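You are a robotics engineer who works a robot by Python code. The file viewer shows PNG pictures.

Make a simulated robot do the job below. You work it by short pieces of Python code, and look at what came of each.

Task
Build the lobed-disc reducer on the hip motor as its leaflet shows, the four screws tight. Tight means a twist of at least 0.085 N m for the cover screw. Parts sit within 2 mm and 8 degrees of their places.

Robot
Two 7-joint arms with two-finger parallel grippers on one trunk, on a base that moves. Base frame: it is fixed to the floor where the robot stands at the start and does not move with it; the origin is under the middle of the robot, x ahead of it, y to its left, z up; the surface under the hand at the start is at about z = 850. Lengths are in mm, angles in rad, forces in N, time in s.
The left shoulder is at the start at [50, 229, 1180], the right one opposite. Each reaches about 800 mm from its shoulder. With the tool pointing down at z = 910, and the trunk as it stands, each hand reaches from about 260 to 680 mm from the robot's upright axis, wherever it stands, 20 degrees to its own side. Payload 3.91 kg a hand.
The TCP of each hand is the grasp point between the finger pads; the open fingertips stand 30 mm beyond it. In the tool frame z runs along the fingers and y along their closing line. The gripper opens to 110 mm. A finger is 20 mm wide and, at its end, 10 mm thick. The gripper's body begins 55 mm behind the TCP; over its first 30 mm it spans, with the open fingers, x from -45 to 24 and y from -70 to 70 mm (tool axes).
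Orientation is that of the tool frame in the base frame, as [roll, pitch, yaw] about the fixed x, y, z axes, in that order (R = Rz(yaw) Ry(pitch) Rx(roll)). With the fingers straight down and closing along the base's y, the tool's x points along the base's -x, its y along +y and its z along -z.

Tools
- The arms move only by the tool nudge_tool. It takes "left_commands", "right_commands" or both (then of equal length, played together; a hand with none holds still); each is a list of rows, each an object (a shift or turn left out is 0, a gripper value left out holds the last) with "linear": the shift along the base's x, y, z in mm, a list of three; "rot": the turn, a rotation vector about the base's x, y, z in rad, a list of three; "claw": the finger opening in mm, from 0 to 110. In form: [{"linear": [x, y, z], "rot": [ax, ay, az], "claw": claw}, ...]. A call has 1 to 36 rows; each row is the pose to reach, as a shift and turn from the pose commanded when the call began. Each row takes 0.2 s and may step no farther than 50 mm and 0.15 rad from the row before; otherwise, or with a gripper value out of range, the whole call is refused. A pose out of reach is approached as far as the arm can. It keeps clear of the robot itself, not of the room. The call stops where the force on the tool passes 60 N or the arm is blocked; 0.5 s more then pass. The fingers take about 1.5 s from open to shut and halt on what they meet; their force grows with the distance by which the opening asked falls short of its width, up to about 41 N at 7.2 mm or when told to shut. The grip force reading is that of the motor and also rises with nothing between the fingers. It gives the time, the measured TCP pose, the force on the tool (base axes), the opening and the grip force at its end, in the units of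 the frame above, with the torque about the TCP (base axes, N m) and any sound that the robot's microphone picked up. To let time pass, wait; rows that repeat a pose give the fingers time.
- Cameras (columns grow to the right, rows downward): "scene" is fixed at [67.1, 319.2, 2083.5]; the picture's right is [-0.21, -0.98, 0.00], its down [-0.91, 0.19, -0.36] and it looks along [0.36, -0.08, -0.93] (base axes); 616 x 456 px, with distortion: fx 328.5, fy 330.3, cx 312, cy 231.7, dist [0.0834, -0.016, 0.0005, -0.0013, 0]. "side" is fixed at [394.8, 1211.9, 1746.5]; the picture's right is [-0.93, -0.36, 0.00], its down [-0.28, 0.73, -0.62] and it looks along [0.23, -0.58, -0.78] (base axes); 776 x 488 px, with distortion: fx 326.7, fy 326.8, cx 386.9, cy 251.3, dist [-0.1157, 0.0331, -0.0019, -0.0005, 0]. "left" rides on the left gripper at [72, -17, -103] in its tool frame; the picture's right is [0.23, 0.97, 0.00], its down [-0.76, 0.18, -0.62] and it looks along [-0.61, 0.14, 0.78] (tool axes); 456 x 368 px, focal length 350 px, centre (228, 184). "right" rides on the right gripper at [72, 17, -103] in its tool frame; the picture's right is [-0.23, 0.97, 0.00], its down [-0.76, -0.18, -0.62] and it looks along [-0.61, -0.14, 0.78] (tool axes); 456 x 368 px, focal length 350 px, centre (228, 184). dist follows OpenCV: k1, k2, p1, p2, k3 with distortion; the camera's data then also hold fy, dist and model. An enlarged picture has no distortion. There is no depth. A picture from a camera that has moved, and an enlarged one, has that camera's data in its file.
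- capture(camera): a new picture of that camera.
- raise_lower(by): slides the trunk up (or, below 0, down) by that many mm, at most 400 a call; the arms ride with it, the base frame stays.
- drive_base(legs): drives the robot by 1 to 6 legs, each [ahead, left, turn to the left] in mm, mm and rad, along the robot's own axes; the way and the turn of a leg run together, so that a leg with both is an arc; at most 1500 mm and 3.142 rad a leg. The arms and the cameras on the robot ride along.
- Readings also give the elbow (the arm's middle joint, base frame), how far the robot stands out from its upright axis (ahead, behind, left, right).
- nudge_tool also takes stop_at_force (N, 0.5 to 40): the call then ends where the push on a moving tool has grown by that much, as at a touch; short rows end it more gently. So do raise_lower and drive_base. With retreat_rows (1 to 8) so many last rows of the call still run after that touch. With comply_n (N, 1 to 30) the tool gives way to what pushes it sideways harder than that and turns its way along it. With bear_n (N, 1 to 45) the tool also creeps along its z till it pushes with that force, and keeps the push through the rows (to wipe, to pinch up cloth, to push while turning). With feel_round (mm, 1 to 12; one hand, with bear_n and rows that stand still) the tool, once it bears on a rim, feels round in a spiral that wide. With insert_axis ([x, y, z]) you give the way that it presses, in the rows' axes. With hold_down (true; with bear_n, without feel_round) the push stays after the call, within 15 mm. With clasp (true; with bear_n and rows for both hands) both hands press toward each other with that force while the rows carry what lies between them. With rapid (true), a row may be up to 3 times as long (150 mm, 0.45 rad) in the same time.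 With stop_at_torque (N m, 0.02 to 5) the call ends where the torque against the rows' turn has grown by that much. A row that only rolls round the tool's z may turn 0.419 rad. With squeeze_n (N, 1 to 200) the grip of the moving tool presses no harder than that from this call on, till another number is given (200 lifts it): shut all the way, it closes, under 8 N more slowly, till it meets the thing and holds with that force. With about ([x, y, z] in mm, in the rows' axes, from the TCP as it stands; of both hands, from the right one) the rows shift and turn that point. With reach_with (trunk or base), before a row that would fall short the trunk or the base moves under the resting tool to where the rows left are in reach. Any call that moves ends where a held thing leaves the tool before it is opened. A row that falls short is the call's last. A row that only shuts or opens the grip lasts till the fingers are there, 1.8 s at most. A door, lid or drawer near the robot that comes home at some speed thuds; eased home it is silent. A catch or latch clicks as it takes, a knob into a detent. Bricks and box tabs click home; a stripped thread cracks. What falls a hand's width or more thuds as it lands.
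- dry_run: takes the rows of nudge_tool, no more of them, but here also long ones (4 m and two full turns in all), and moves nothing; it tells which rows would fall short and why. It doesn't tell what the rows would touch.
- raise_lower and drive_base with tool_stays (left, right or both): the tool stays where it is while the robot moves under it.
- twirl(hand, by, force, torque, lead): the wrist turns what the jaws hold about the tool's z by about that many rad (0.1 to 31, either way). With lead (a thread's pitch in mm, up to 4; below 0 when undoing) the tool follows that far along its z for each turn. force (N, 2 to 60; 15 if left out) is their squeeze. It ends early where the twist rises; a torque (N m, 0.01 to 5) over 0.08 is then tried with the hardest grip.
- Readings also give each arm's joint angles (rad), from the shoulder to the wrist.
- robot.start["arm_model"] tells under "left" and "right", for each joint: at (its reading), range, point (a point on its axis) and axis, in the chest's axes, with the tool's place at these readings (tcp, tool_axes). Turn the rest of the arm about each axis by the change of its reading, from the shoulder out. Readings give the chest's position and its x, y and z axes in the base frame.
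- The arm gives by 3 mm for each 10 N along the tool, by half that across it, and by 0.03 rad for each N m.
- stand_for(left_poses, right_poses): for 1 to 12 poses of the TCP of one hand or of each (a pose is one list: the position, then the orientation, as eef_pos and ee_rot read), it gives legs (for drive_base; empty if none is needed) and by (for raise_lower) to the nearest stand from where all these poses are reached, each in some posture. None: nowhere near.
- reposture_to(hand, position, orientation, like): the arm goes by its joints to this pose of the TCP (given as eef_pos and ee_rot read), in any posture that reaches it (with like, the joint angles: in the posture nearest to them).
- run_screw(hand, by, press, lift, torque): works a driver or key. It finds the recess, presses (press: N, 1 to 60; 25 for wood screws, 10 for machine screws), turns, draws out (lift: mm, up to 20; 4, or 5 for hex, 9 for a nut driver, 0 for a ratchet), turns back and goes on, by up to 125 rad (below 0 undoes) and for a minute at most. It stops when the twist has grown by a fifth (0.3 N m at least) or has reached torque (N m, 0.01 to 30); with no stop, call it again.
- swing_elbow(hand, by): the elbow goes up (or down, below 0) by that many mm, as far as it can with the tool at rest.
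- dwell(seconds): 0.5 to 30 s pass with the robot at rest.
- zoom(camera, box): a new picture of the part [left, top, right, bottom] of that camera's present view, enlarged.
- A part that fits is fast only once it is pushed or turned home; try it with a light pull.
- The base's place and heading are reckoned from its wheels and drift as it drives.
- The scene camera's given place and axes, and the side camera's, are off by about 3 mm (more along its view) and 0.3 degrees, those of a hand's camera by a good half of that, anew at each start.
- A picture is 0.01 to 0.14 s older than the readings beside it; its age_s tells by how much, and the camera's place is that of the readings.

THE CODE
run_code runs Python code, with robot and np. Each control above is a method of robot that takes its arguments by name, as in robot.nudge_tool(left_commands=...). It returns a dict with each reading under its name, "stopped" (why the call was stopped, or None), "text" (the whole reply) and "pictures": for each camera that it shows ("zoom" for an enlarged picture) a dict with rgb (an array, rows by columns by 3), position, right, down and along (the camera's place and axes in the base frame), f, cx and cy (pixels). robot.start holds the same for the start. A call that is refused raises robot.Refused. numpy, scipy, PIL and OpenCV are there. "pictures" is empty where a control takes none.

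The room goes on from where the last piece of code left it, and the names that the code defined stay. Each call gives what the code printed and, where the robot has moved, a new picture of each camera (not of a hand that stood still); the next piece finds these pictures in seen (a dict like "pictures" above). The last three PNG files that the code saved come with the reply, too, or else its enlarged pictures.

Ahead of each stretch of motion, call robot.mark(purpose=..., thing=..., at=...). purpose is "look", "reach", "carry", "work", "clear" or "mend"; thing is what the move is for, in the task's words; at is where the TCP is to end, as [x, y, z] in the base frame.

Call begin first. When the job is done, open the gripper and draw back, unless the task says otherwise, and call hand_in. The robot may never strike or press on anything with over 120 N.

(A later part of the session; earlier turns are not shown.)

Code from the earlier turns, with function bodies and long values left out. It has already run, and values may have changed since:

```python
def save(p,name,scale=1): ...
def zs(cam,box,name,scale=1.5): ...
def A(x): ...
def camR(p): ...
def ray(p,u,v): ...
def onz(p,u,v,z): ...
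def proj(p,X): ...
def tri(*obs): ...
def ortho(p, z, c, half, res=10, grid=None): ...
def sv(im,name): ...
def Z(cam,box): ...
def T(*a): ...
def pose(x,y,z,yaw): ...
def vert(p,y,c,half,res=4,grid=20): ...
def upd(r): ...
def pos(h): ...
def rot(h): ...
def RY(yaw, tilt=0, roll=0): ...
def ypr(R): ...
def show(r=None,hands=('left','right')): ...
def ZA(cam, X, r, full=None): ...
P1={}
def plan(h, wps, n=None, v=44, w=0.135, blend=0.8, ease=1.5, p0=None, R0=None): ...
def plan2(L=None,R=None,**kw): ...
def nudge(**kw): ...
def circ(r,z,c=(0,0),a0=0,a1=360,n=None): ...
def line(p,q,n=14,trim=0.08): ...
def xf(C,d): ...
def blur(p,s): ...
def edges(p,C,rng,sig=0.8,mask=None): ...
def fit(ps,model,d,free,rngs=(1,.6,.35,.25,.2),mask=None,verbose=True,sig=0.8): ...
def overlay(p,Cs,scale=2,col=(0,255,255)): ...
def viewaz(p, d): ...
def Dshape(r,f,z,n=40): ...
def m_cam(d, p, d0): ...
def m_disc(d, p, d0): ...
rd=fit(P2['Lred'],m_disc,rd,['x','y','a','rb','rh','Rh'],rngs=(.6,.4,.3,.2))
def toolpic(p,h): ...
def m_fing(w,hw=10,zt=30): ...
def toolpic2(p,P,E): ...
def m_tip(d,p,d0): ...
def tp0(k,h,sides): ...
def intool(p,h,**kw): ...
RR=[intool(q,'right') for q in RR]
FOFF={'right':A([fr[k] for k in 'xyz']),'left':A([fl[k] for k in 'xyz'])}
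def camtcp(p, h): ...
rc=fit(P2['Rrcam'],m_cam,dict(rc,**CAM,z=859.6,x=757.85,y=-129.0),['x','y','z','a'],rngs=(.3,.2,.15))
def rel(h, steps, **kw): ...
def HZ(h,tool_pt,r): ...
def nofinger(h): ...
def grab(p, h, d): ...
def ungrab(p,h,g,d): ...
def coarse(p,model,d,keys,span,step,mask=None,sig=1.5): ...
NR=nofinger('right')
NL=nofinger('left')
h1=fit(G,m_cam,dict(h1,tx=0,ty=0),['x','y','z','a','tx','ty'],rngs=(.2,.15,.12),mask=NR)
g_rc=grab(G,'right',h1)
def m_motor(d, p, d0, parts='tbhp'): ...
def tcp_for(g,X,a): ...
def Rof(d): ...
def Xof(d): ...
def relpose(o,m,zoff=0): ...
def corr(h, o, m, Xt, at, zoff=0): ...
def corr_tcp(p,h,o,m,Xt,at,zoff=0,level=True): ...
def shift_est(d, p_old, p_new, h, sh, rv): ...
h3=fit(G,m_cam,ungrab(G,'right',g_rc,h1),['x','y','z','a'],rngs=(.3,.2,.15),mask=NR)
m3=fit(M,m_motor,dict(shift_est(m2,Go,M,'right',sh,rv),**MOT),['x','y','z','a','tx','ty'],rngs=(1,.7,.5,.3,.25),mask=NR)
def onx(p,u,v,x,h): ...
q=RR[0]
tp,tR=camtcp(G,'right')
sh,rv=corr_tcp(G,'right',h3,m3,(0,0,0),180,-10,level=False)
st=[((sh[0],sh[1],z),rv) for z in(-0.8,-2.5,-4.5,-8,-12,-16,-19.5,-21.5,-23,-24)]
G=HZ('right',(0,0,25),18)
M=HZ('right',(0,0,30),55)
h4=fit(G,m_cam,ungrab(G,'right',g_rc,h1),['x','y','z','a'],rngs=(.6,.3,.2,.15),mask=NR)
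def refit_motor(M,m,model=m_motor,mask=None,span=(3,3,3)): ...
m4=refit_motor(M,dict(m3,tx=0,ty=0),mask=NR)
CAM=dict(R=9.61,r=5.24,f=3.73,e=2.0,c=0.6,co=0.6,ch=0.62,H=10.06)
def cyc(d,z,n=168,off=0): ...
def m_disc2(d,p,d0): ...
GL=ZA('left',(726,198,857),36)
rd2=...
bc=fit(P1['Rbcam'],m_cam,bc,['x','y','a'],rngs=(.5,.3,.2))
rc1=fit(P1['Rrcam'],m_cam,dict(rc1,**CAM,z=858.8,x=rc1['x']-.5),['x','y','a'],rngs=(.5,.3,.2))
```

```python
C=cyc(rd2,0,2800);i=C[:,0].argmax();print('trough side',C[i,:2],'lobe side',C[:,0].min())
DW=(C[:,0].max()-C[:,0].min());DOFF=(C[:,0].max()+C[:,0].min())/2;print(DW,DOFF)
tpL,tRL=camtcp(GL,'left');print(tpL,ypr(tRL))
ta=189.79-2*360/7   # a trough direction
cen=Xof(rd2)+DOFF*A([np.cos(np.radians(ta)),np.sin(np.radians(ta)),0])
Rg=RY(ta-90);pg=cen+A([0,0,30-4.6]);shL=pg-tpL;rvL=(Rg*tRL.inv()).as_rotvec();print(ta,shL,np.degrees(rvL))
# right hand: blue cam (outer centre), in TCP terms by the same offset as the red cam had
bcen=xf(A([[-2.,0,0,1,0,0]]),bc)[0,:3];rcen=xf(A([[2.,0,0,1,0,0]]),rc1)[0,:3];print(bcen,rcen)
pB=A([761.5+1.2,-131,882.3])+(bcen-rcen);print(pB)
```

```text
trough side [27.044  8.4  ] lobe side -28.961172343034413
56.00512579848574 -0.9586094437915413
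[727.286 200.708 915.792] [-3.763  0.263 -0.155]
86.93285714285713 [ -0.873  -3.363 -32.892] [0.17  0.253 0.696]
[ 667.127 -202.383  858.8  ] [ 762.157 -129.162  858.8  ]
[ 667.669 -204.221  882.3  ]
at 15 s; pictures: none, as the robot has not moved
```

```python
p=pos('right')
Rr=plan('right',[(p+A([0,0,45]),None,30),((520,-30,985),RY(-105)),((650,-185,950),RY(-5),34),(pB+A([0,0,30]),RY(0),34)])
Rr=[{'linear':[0,0,0.8],'claw':28}]*2+Rr
n=len(Rr)
Ll=[{'linear':[0,0,0]}]*(n-6)+[{'linear':list(map(float,shL*A([f,f,g]))),'rot':list(map(float,rvL*f)),'claw':66} for f,g in((.3,.08),(.7,.3),(1,.58),(1,.83),(1,.96),(1,1))]
print(n,robot.dry_run(left_commands=Ll,right_commands=Rr)['text'])
robot.mark(purpose='clear',thing='red cam',at=list(p+A([0,0,45])))
r=nudge(right_commands=Rr[:1])
robot.mark(purpose='reach',thing='red disc and blue cam',at=list(pos('left')+shL))
Rr2=[dict(x,linear=[x['linear'][0],x['linear'][1],x['linear'][2]-0.8]) for x in Rr[2:]]
r=nudge(left_commands=Ll[2:],right_commands=Rr2)
GL=HZ('left',(0,0,26),38);G=HZ('right',(0,0,55),17);Sm=ZA('scene',(473,24,895),55)
save(GL,'a.png',2);save(G,'b.png',1.5);save(Sm,'c.png',2)
```

```text
24 every row is in reach
t 16.2 stopped None
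["right joints allow a turn about the tool's z of: [2.094, -4.014]"]
right [467.3  20.9 920.1] ypr [-141.1     3.61    0.15] F [2.3, 1.9, 3.8] T [0.08, -0.07, -0.05] w 28.5 g 0.0 q [ 1.34  0.19 -1.59  1.9  -1.75  1.62  1.03] el [496.3, -269.5, 1110.0]
t 21.1 stopped None
["left joints allow a turn about the tool's z of: [0.349, -5.76]", "right joints allow a turn about the tool's z of: [5.411, -0.524]"]
left [726.3 195.7 883.6] ypr [-3.41 -0.23 -0.21] F [0.4, -0.3, -0.3] T [0.03, 0.01, 0.0] w 65.9 g 0.1 q [ 1.54  0.46 -1.91  1.1  -1.42  1.25 -2.58] el [482.7, 349.1, 1166.0]
right [ 666.3 -204.8  907.1] ypr [0.03 0.4  0.03] F [0.7, -0.3, -0.2] T [-0.01, 0.03, 0.01] w 34.0 g 0.0 q [ 1.39  0.67 -1.56  1.48 -1.7   1.45 -2.33] el [448.1, -410.0, 1137.7]
at 21 s; pictures: scene, right, left, side, a.png, b.png, c.png
```

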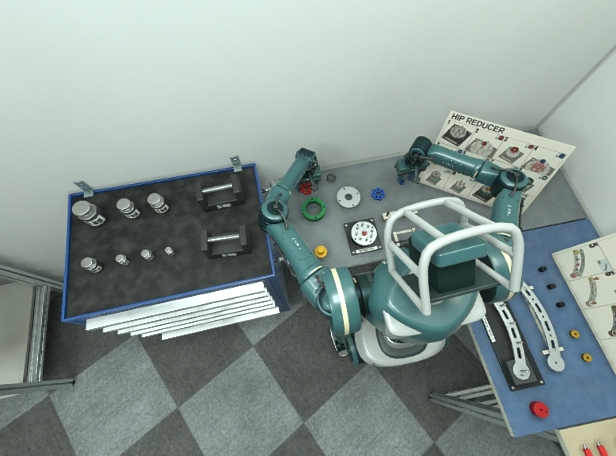

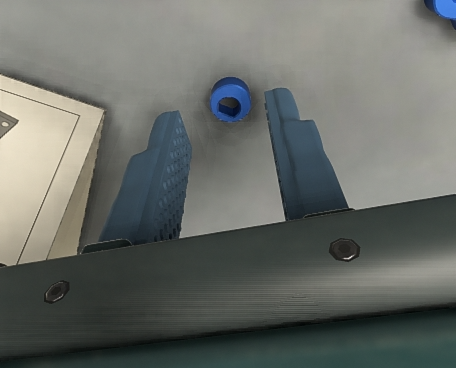

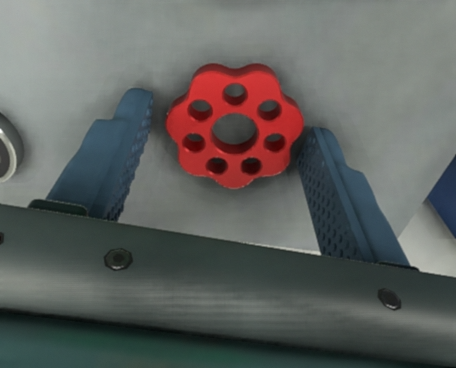

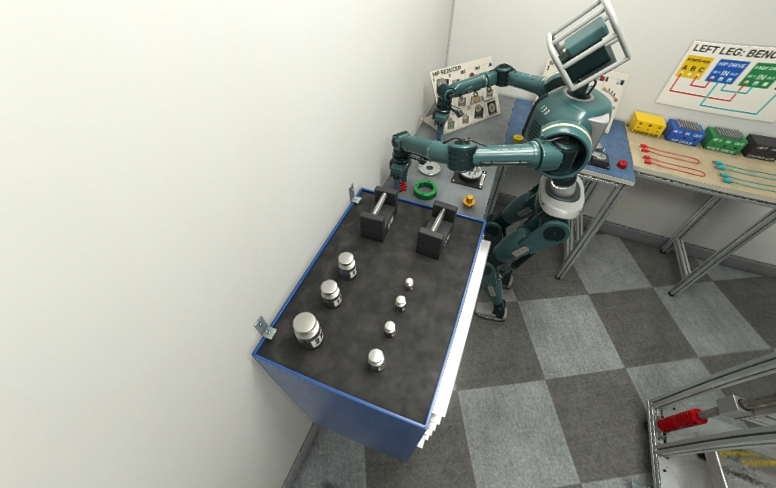

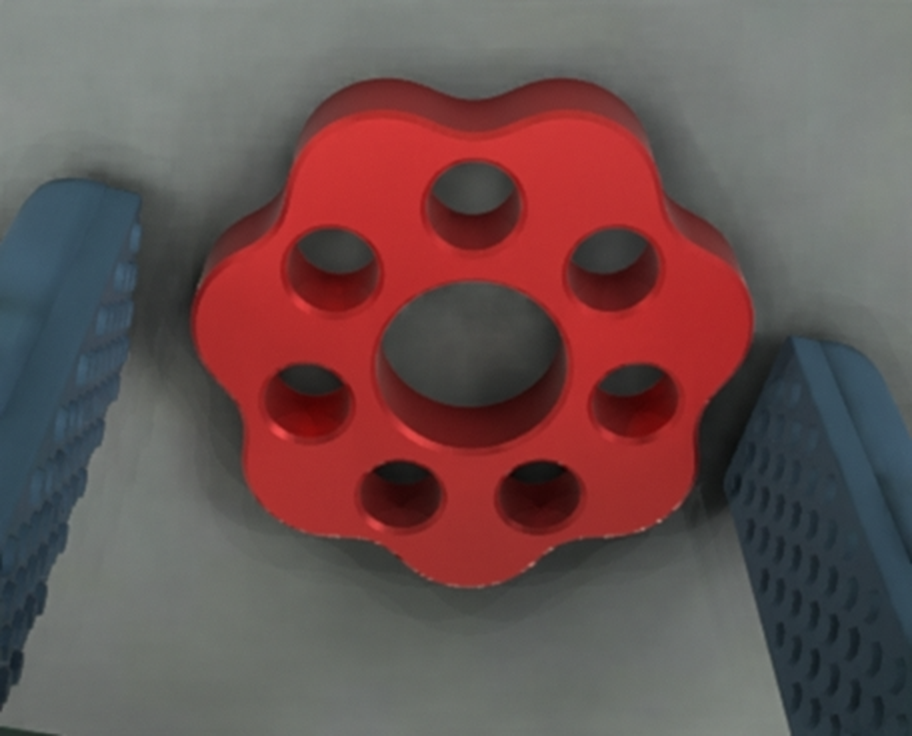

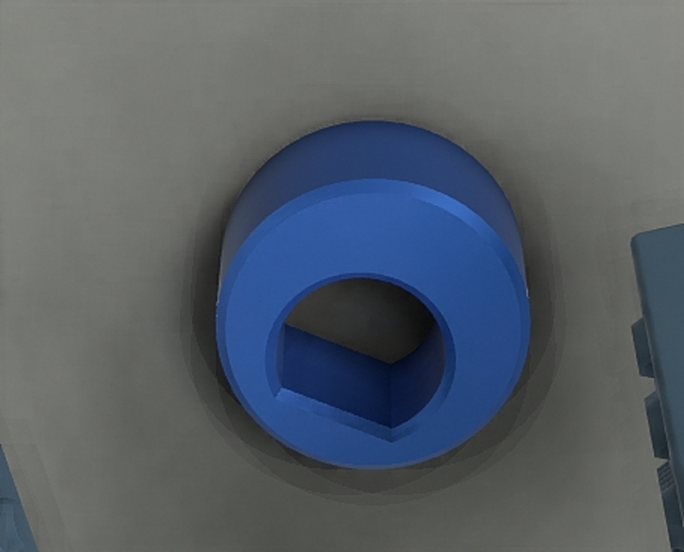

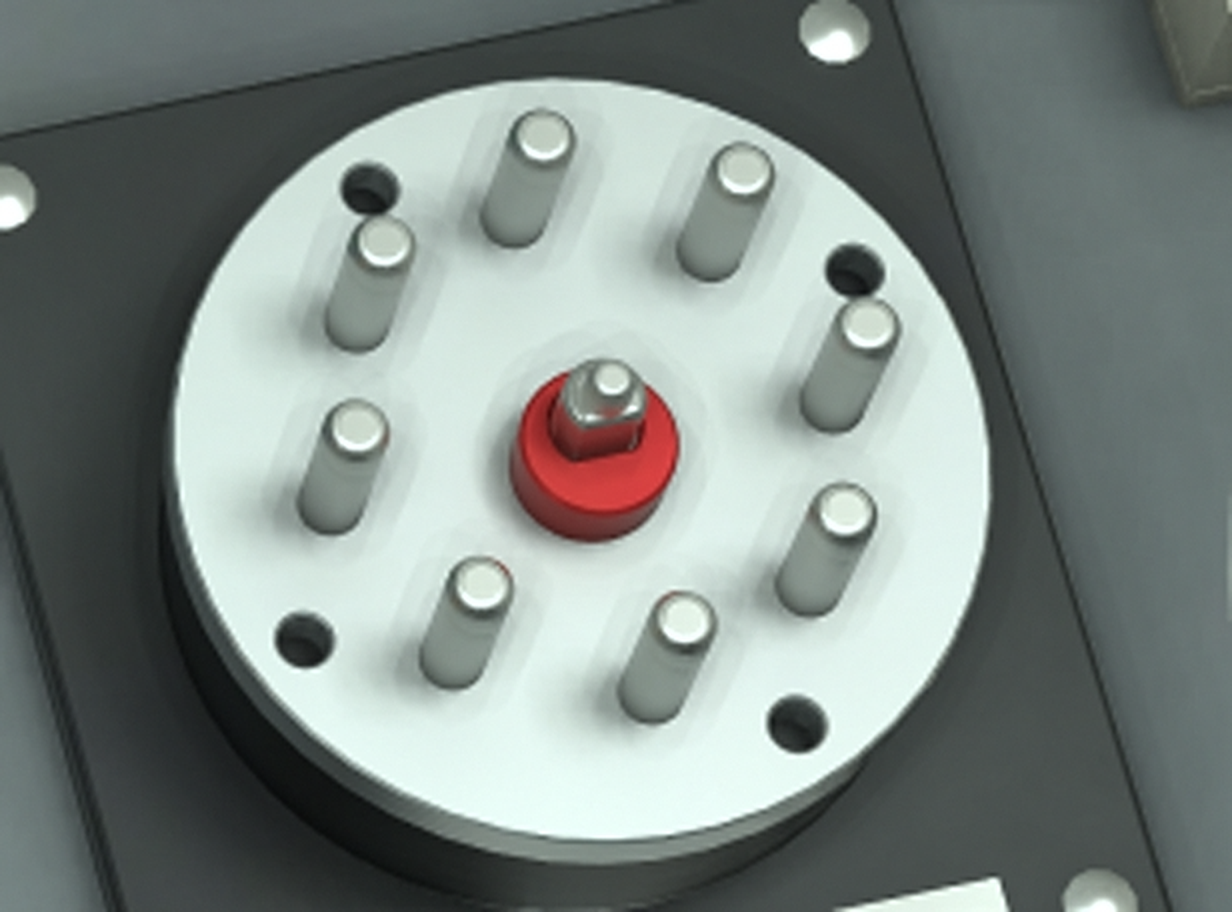

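```python
DISC_T=dict(Rh=17.65,rb=9.85,rh=4.47,Rp=31.2,ro=4.26,e=2.0,H=9.45,c=.5)
def locate(p,model,d,mask,span=(3,3,3),step=(.4,.4,.75),rngs=(.6,.4,.3,.2),free=['x','y','z','a'],tilt=False):
    d=coarse(p,model,d,['x','y','z'],span,step,mask)
    d=fit(p,model,d,free,rngs=rngs,mask=mask,verbose=not tilt)
    if tilt: d=fit(p,model,dict({'tx':0,'ty':0},**d),free+['tx','ty'],rngs=rngs[-2:],mask=mask)
    return d
rd4=locate(GL,m_disc2,dict(rd2,**DISC_T),NL)
g=grab(GL,'left',rd4);print('disc in tool',g[0],'yaw rel',rd4['a']-2*360/7-90-ypr(camtcp(GL,'left')[1]))
bc2=locate(G,m_cam,dict(bc,x=666.5),NR,step=(.3,.3,.75),rngs=(.5,.3,.2,.15))
tp,tR=camtcp(G,'right');cen=xf(A([[-2.,0,0,1,0,0]]),bc2)[0,:3];print('cam in tool',tR.inv().apply(cen-tp),tp,ypr(tR))
# seated cam, seen from the scene camera
ms=locate(Sm,m_motor,dict(m4,x=476,y=26,z=887,tx=0,ty=0,a=0),None,span=(6,6,0),step=(.5,.5,1),rngs=(1,.7,.5),free=['x','y','a'])
def m_camtop(d,p,d0):
    az=viewaz(p,d0);return np.vstack([circ(d['R'],-.6,(d['e'],0),az-110,az+110,40),circ(d['R'],-d['H']+.6,(d['e'],0),az-65,az+65,30)])
cs=fit(Sm,m_camtop,dict(ms,**CAM,z=ms['z']+10,a=180),['z'],rngs=(1,.7,.5));print(cs['z']-ms['z'])
```

```text
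{'x': 726.22, 'y': 198.06, 'z': 858.5, 'a': 189.76} n 422/432 med 0.031
disc in tool [ 0.492  1.719 25.17 ] yaw rel [ 0.215 -2.779 -3.   ]
{'x': 667.51, 'y': -203.7, 'z': 859.85, 'a': -35.7} n 256/270 med 0.010
cam in tool [-2.184  1.433 50.358] [ 663.414 -204.038  910.197] [-0.026  0.332  0.084]
{'x': 475.94, 'y': 25.19, 'a': 0.05} n 369/402 med 0.186
{'z': 897.41} n 70/70 med 0.103
10.41347494750562
at 21 s; pictures: none, as the robot has not moved
```

```python
sh=tR.apply(tR.inv().apply(cen-tp)-A([0.3,0,23.9]));print(sh)
robot.mark(purpose='reach',thing='red disc and blue cam',at=list(pos('left')))
Rr=[{'linear':list(map(float,sh*A([f,f,g]))),'claw':30} for f,g in((.6,.3),(1,.7),(1,.93),(1,1))]+[{'linear':list(map(float,sh)),'claw':0}]
Ll=[{'linear':[0,0,0],'claw':66}]*4+[{'linear':[0,0,0],'claw':0}]
r=nudge(left_commands=Ll,right_commands=Rr,squeeze_n=15)
GL=HZ('left',(0,0,26),38);G=HZ('right',(0,0,25),18)
DISC=dict(Rh=17.78,rb=9.92,rh=4.5,Rp=31.4,ro=4.27,e=2.0,H=9.52,c=.5)
rd5=locate(GL,m_disc2,dict(rd4,**DISC),NL,tilt=True);g_rd=grab(GL,'left',rd5);print(g_rd[0])
bc3=locate(G,m_cam,dict(bc2),NR,step=(.3,.3,.75),rngs=(.5,.3,.2,.15),tilt=True);g_bc=grab(G,'right',bc3);print(g_bc[0])
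sv(np.hstack([overlay(GL,xf(m_disc2(rd5,GL,rd5),rd5)),overlay(G,xf(m_cam(bc3,G,bc3),bc3))]),'a.png')
```

```text
[  2.638   1.471 -26.441]
t 24.4 stopped None
["left joints allow a turn about the tool's z of: [0.349, -5.76]", "right joints allow a turn about the tool's z of: [5.411, -0.524]"]
left [726.3 195.9 883.9] ypr [-3.36 -0.29 -0.09] F [-0.4, -0.7, 0.2] T [-0.02, 0.0, -0.02] w 54.8 g 12.3 q [ 1.54  0.46 -1.91  1.1  -1.42  1.25 -2.58] el [482.7, 349.1, 1166.0]
right [ 670.4 -204.2  882.4] ypr [0.09 0.29 0.03] F [-1.2, 0.0, 1.9] T [0.02, 0.01, -0.01] w 18.1 g 12.1 q [ 1.35  0.65 -1.58  1.44 -1.73  1.4  -2.34] el [451.8, -401.9, 1126.6]
{'x': 726.53, 'y': 197.68, 'z': 857.59, 'a': 189.42, 'tx': 0.13, 'ty': -0.35} n 399/433 med 0.031
[ 0.155  1.101 26.395]
{'x': 666.63, 'y': -205.19, 'z': 860.0, 'a': -35.85, 'tx': 0.03, 'ty': 0.15} n 189/270 med 0.008
[-1.211 -1.477 24.46 ]
at 24 s; pictures: scene, right, left, side, a.png
```

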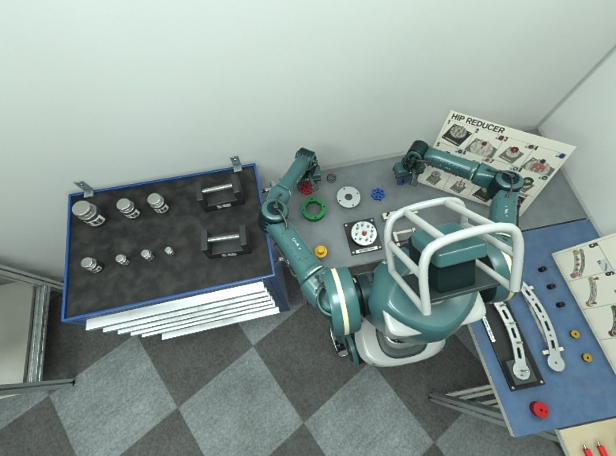

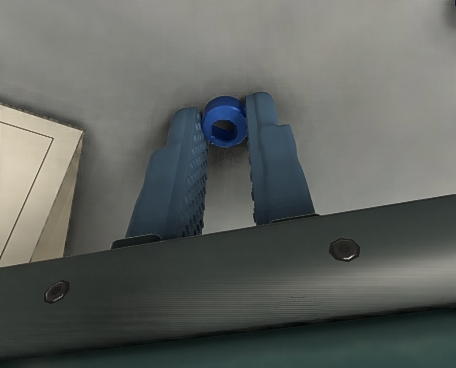

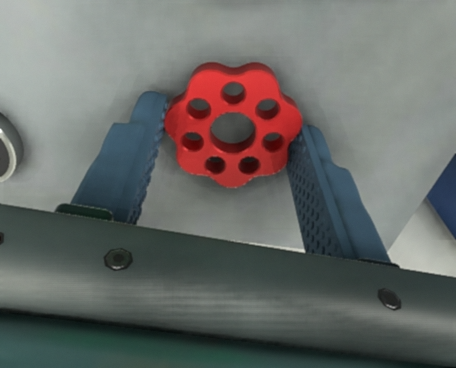

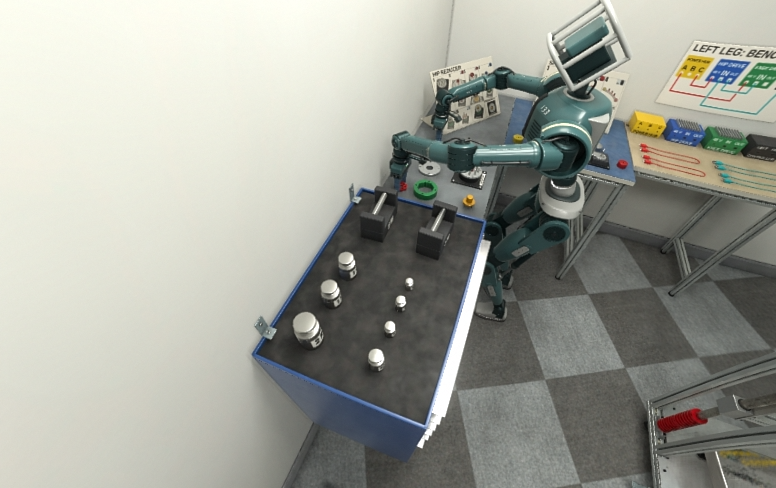

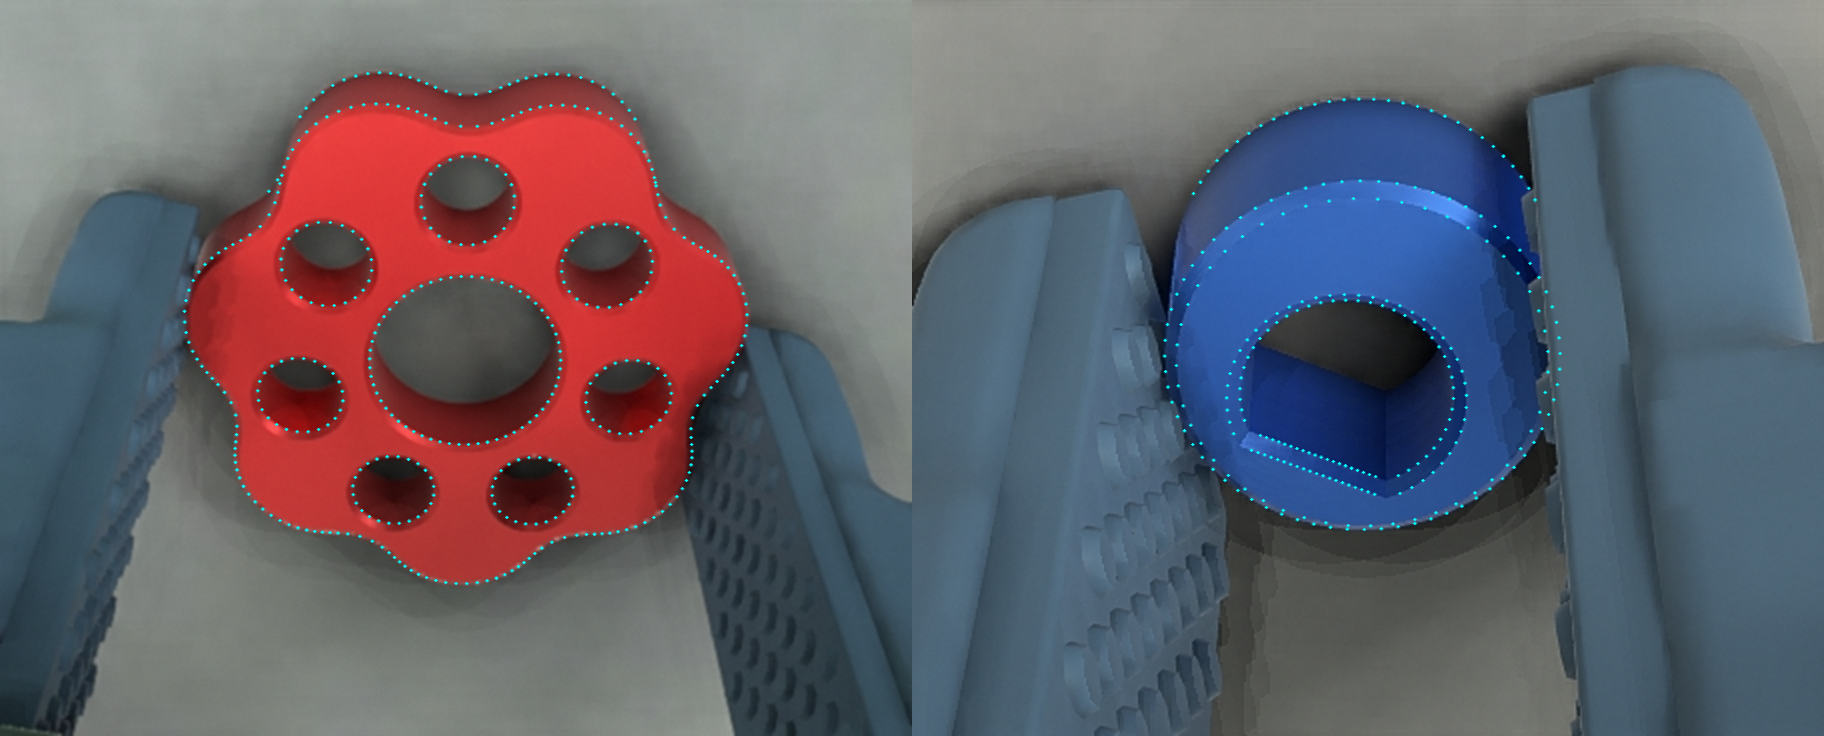

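```python
MOTP=A([468.5,21.2,889.3])
pT,RT=tcp_for(g_rd,MOTP+A([-2,0,40.5]),180);print(pT,ypr(RT))
p=pos('left')
c=plan2(L=[(p+A([-8,-4,42]),None),((640,135,972),None),(pT+A([25,18,20]),RT),(pT,RT)]);print(len(c['left_commands']),robot.dry_run(**c)['text'])
robot.mark(purpose='carry',thing='red disc',at=list(pT))
r=nudge(**c)
GL=HZ('left',(0,0,26),38);M=HZ('left',(8,0,50),62)
rd6=fit(GL,m_disc2,ungrab(GL,'left',g_rd,rd5),['x','y','z','a','tx','ty'],rngs=(.5,.3,.2,.15),mask=NL);print(grab(GL,'left',rd6)[0],g_rd[0])
sv(np.hstack([overlay(GL,xf(m_disc2(rd6,GL,rd6),rd6)),overlay(M,xf(circ(1,0),rd6))]),'a.png')
```

```text
[466.725  20.13  956.196] [-12.714  -0.651  -0.232]
10 every row is in reach
t 26.8 stopped None
["left joints allow a turn about the tool's z of: [1.222, -5.411]"]
left [467.3  20.4 955.6] ypr [-12.75  -0.69   0.09] F [-0.1, 0.6, -0.2] T [0.01, -0.01, 0.0] w 54.8 g 11.9 q [ 1.77  0.32 -1.87  2.08 -1.51  1.28 -1.64] el [493.7, 305.6, 1236.7]
{'x': 468.16, 'y': 21.98, 'z': 930.21, 'a': -179.99, 'tx': 0.41, 'ty': 0.53} n 356/432 med 0.070
[ 0.154  0.984 26.33 ] [ 0.155  1.101 26.395]
at 27 s; pictures: scene, left, side, a.png
```

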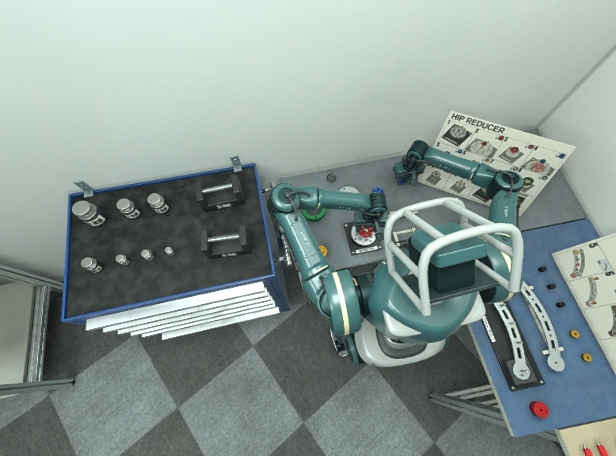

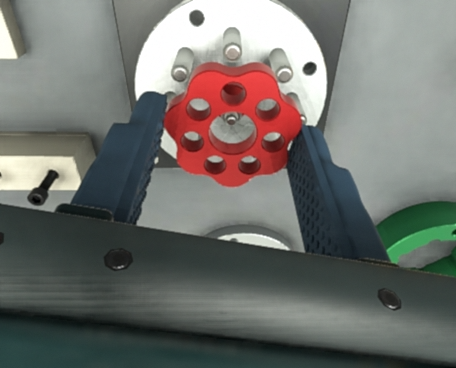

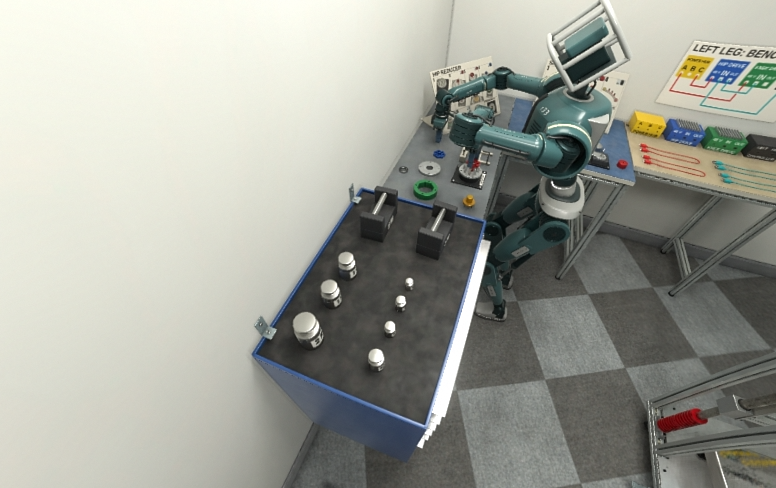

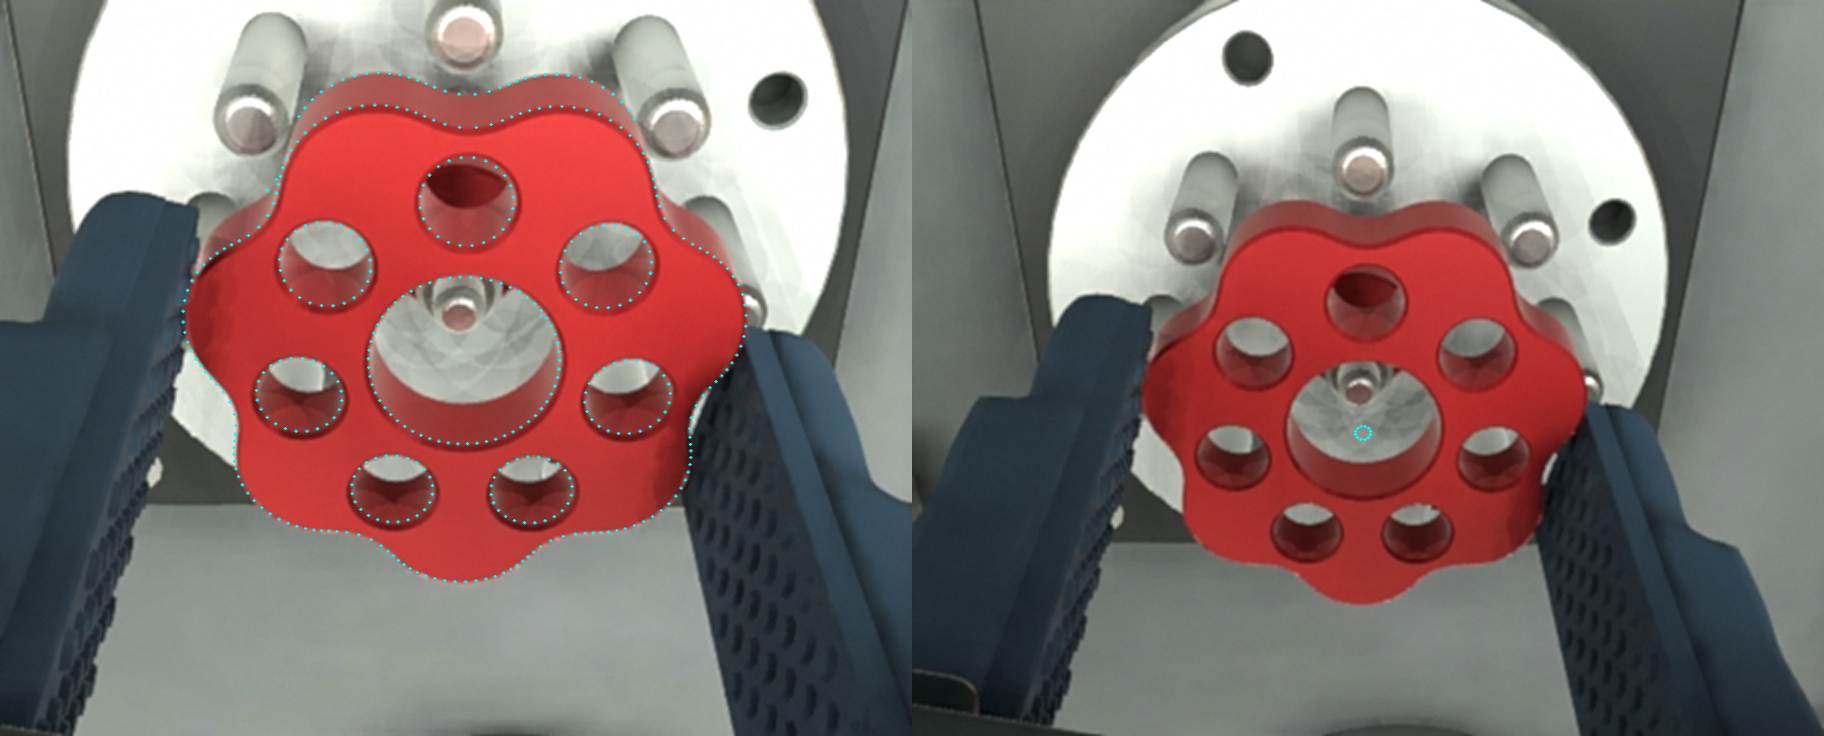

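```python
def occl(base,*cyls):
    # cyls: (pose dict, radius, z0, z1) upright cylinders that hide what lies behind them
    def m(p,C,uv):
        ok=base(p,C,uv) if base else np.ones(len(C),bool);o=A(p['position']);dd=C[:,:3]-o
        for d,R,z0,z1 in cyls:
            for z in np.linspace(z0,z1,6):
                t=(d['z']+z-o[2])/dd[:,2];Q=o+dd*t[:,None]
                ok&=~((t<1)&(np.hypot(Q[:,0]-d['x'],Q[:,1]-d['y'])<R))
        return ok
    return m
def m_motor2(d,p,d0):
    az=viewaz(p,d0);return np.vstack([m_motor(d,p,d0),circ(d['Ro'],-.5,(0,0),az+55,az+100,16),circ(d['Ro'],-.5,(0,0),az-100,az-55,16)])
mk=occl(NL,(rd6,29.7,-9.5,0))
m6=refit_motor(M,dict(m4,x=470,y=23,z=889,tx=0,ty=0,a=0),m_motor2,mk,span=(4,4,3))
m6b=fit(M,m_motor2,dict(m6,tx=0,ty=0),['x','y','z','a'],rngs=(.4,.3),mask=mk)
print(relpose(rd6,m6,-9.5),relpose(rd6,m6b,-9.5))
Sm=ZA('scene',(473,24,905),60);Dm=ZA('side',(473,24,905),65)
sv(overlay(M,xf(m_motor2(m6,M,m6),m6),2),'a.png');save(Sm,'b.png',1.6);save(Dm,'c.png',1.6)
```

```text
{'x': 471.46, 'y': 21.82, 'z': 888.14, 'a': -0.15, 'tx': 0.22, 'ty': -0.5} n 146/434 med 0.047
{'x': 471.4, 'y': 21.8, 'z': 888.16, 'a': -0.18} n 143/434 med 0.061
(array([-3.11,  0.35, 32.6 ]), array([-179.844,    0.187,    1.03 ])) (array([-3.334,  0.238, 32.548]), array([-179.815,    0.408,    0.528]))
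at 27 s; pictures: a.png, b.png, c.png
```

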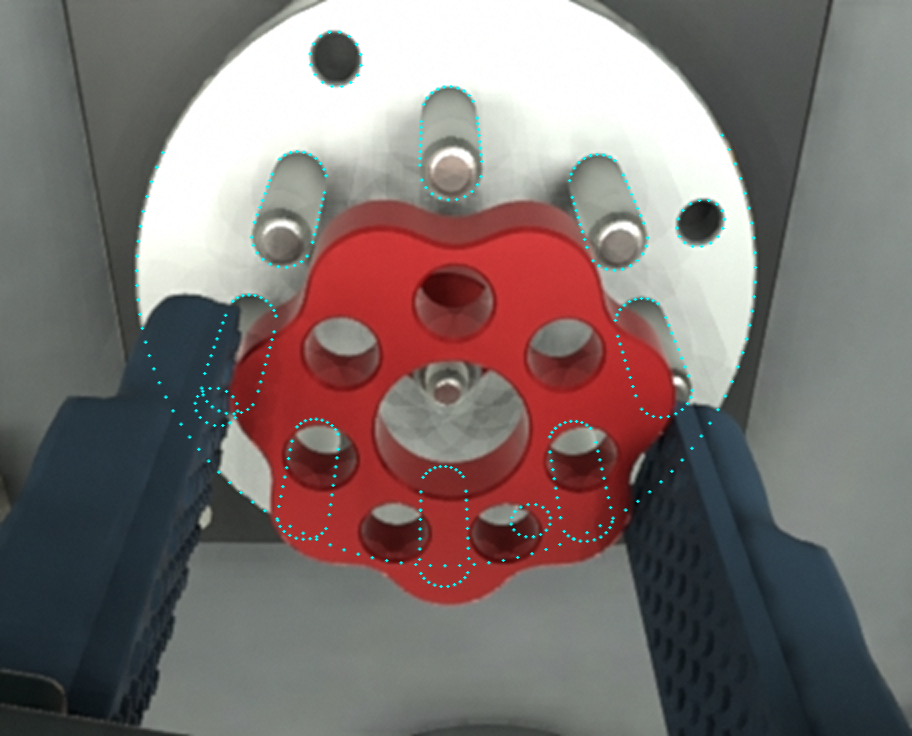

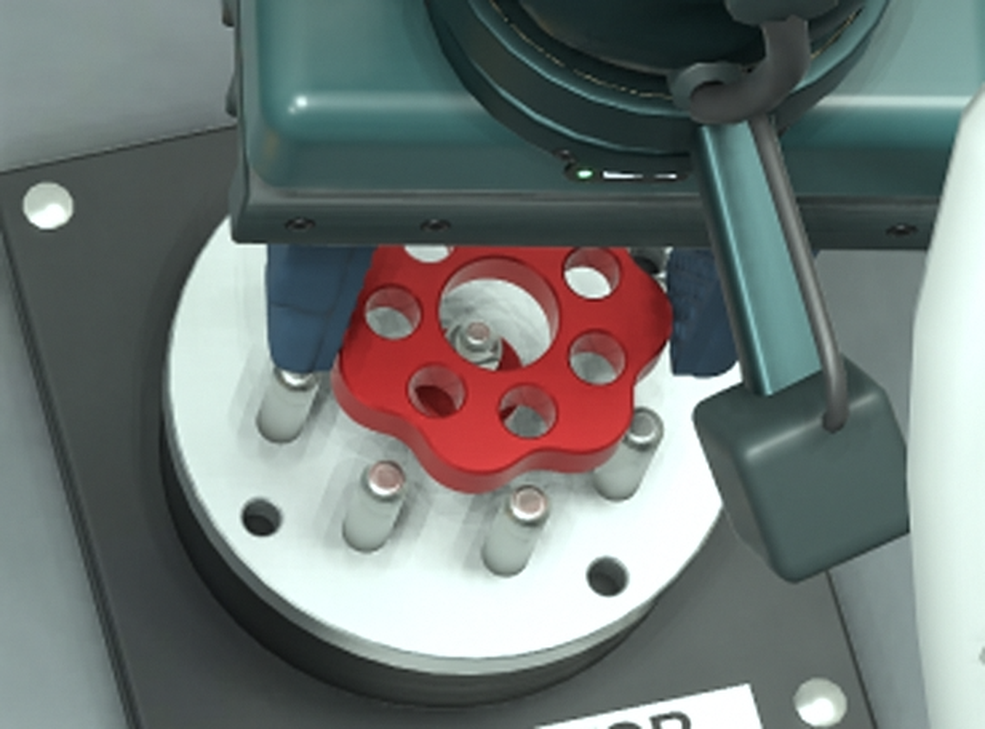

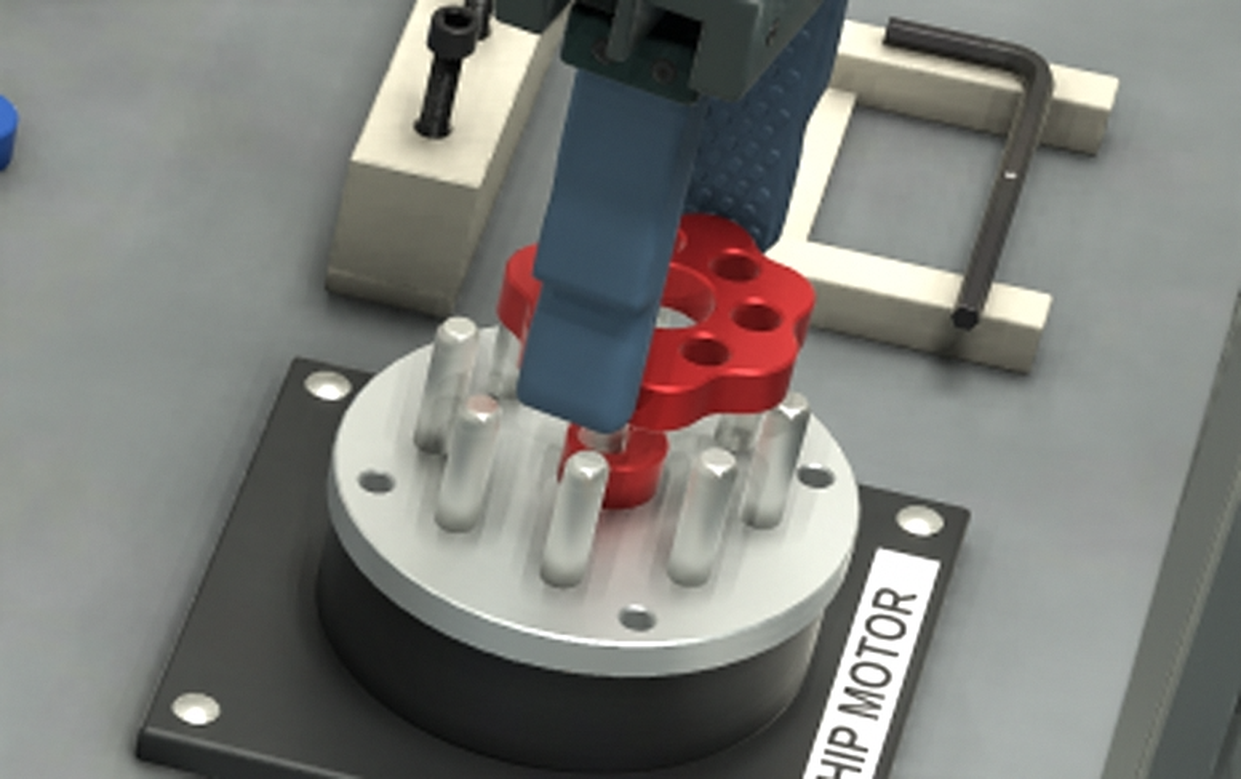

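```python
sh,rv=corr_tcp(GL,'left',rd6,dict(m6b,x=m6b['x']-.1),(-2,0,26.8),180,-9.5);print(sh,np.degrees(rv))
sh=sh+A([0.4,0,0])
robot.mark(purpose='carry',thing='red disc',at=list(pos('left')+sh))
r=rel('left',[(sh*A([.8,.8,.5]),rv*.8),(sh,rv)])
def both(h,g,model,dobj,m_prev,p_prev,sh,rv,cyl,rz=38,mmodel=m_motor2,zc=45):
    N=NL if h=='left' else NR
    G=HZ(h,(0,0,26),rz);M=HZ(h,(8,0,zc),62)
    o=fit(G,model,ungrab(G,h,g,dobj),['x','y','z','a'],rngs=(.5,.3,.2,.15),mask=N)
    mk=occl(N,(o,)+cyl)
    m=dict(shift_est(m_prev,p_prev,M,h,sh,rv),tx=0,ty=0)
    m=locate(M,mmodel,m,mk,span=(1.5,1.5,1.5),step=(.5,.5,.75),rngs=(.6,.4,.3))
    return G,M,o,m
GL,M,rd7,m7=both('left',grab(GL,'left',rd6),m_disc2,rd6,m6b,GL,sh,rv,(29.7,-9.5,0))
print(relpose(rd7,m7,-9.5))
sv(np.hstack([overlay(GL,xf(m_disc2(rd7,GL,rd7),rd7)),overlay(M,xf(m_motor2(m7,M,m7),m7))]),'a.png')
```

```text
[ 0.901  0.015 -5.74 ] [-0.41  -0.526 -0.183]
t 27.6 stopped None
["left joints allow a turn about the tool's z of: [1.222, -5.411]"]
left [468.6  20.1 949.1] ypr [-12.81  -0.11  -0.49] F [0.5, 0.1, -0.4] T [-0.01, 0.02, 0.01] w 54.8 g 11.7 q [ 1.76  0.32 -1.88  2.08 -1.53  1.26 -1.64] el [496.5, 306.9, 1229.9]
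{'x': 468.93, 'y': 22.42, 'z': 923.97, 'a': -179.92} n 355/433 med 0.065
{'x': 471.44, 'y': 22.75, 'z': 888.1, 'a': -0.13} n 150/434 med 0.049
(array([-2.526, -0.382, 26.377]), array([-179.794,   -0.308,    0.077]))
at 28 s; pictures: scene, left, side, a.png
```

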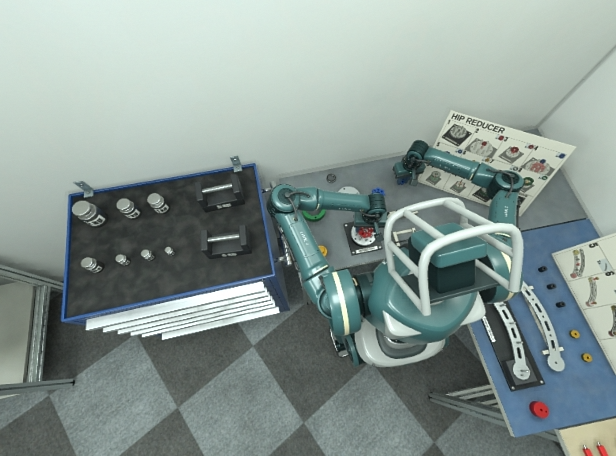

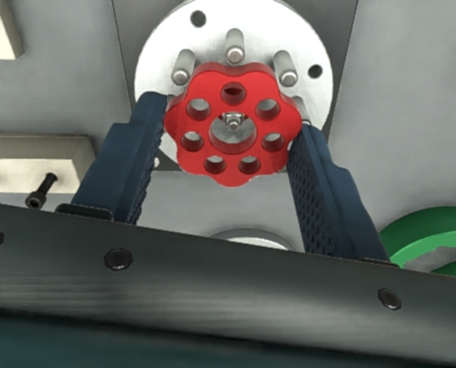

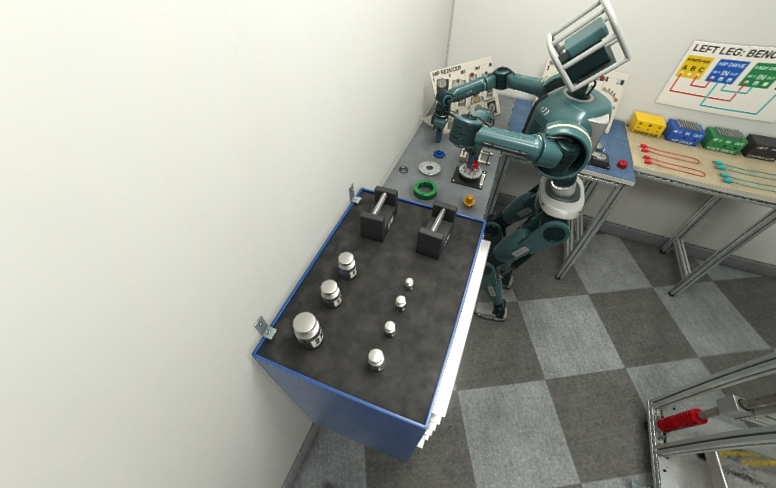

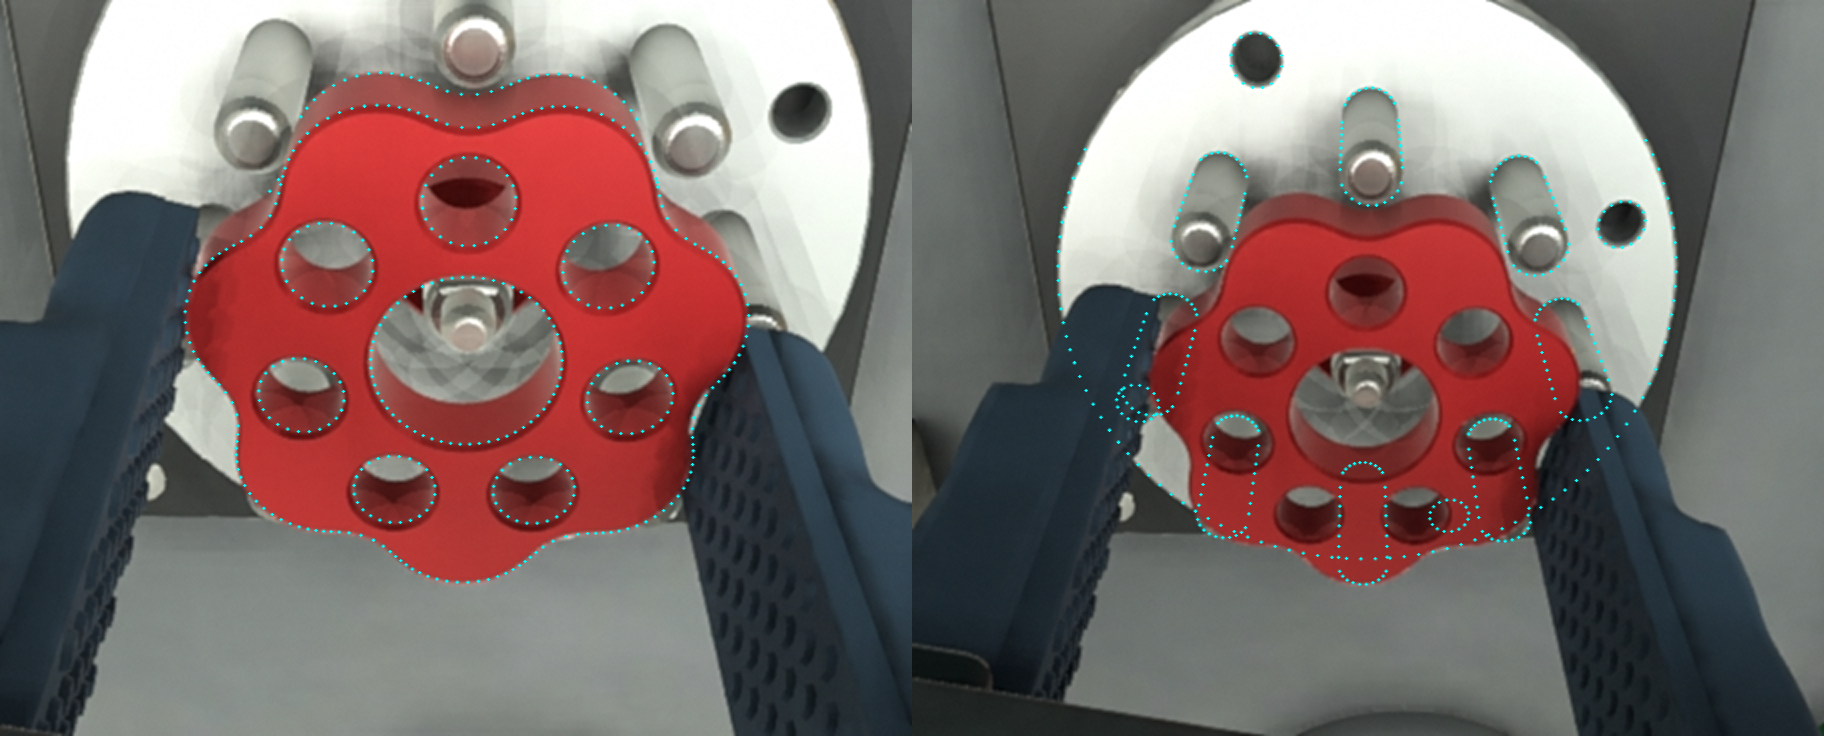

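```python
sh=A([0.55,0.5,-5.6]);rv=A([0,0,-0.003])
robot.mark(purpose='carry',thing='red disc',at=list(pos('left')+sh))
r=rel('left',[((.55,.5,z),rv) for z in(-.7,-2.2,-3.7,-5,-5.6)],stop_at_force=4)
GL,M,rd8,m8=both('left',grab(GL,'left',rd7),m_disc2,rd7,m7,GL,sh,rv,(29.7,-9.5,0))
print(relpose(rd8,m8,-9.5),grab(GL,'left',rd8)[0])
Dm=ZA('side',(473,24,905),50)
sv(np.hstack([overlay(GL,xf(m_disc2(rd8,GL,rd8),rd8)),overlay(M,xf(m_motor2(m8,M,m8),m8))]),'a.png');save(Dm,'b.png',1.6)
```

```text
t 29.2 stopped stopped in row 5 (left hand): the force on the tool changed by as much as was asked; the commanded pose now lies on the row's line, as far along as the tool got
["left joints allow a turn about the tool's z of: [1.222, -5.411]", "stopped in row 5 (left hand): the force on the tool changed by as much as was asked; the commanded pose now lies on the row's line, as far along as the tool got"]
left [468.   20.  945.1] ypr [-12.7   -0.06  -0.38] F [-0.1, 0.5, 0.4] T [-0.01, -0.01, 0.0] w 54.8 g 12.3 q [ 1.75  0.32 -1.89  2.08 -1.54  1.26 -1.63] el [493.5, 307.5, 1229.2]
{'x': 468.91, 'y': 23.33, 'z': 920.94, 'a': -179.95} n 357/433 med 0.067
{'x': 470.86, 'y': 23.32, 'z': 888.7, 'a': -0.2} n 155/434 med 0.051
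(array([-1.963, -0.024, 22.743]), array([-179.75 ,   -0.17 ,    0.089])) [ 0.233  1.202 26.242]
at 29 s; pictures: scene, left, side, a.png, b.png
```

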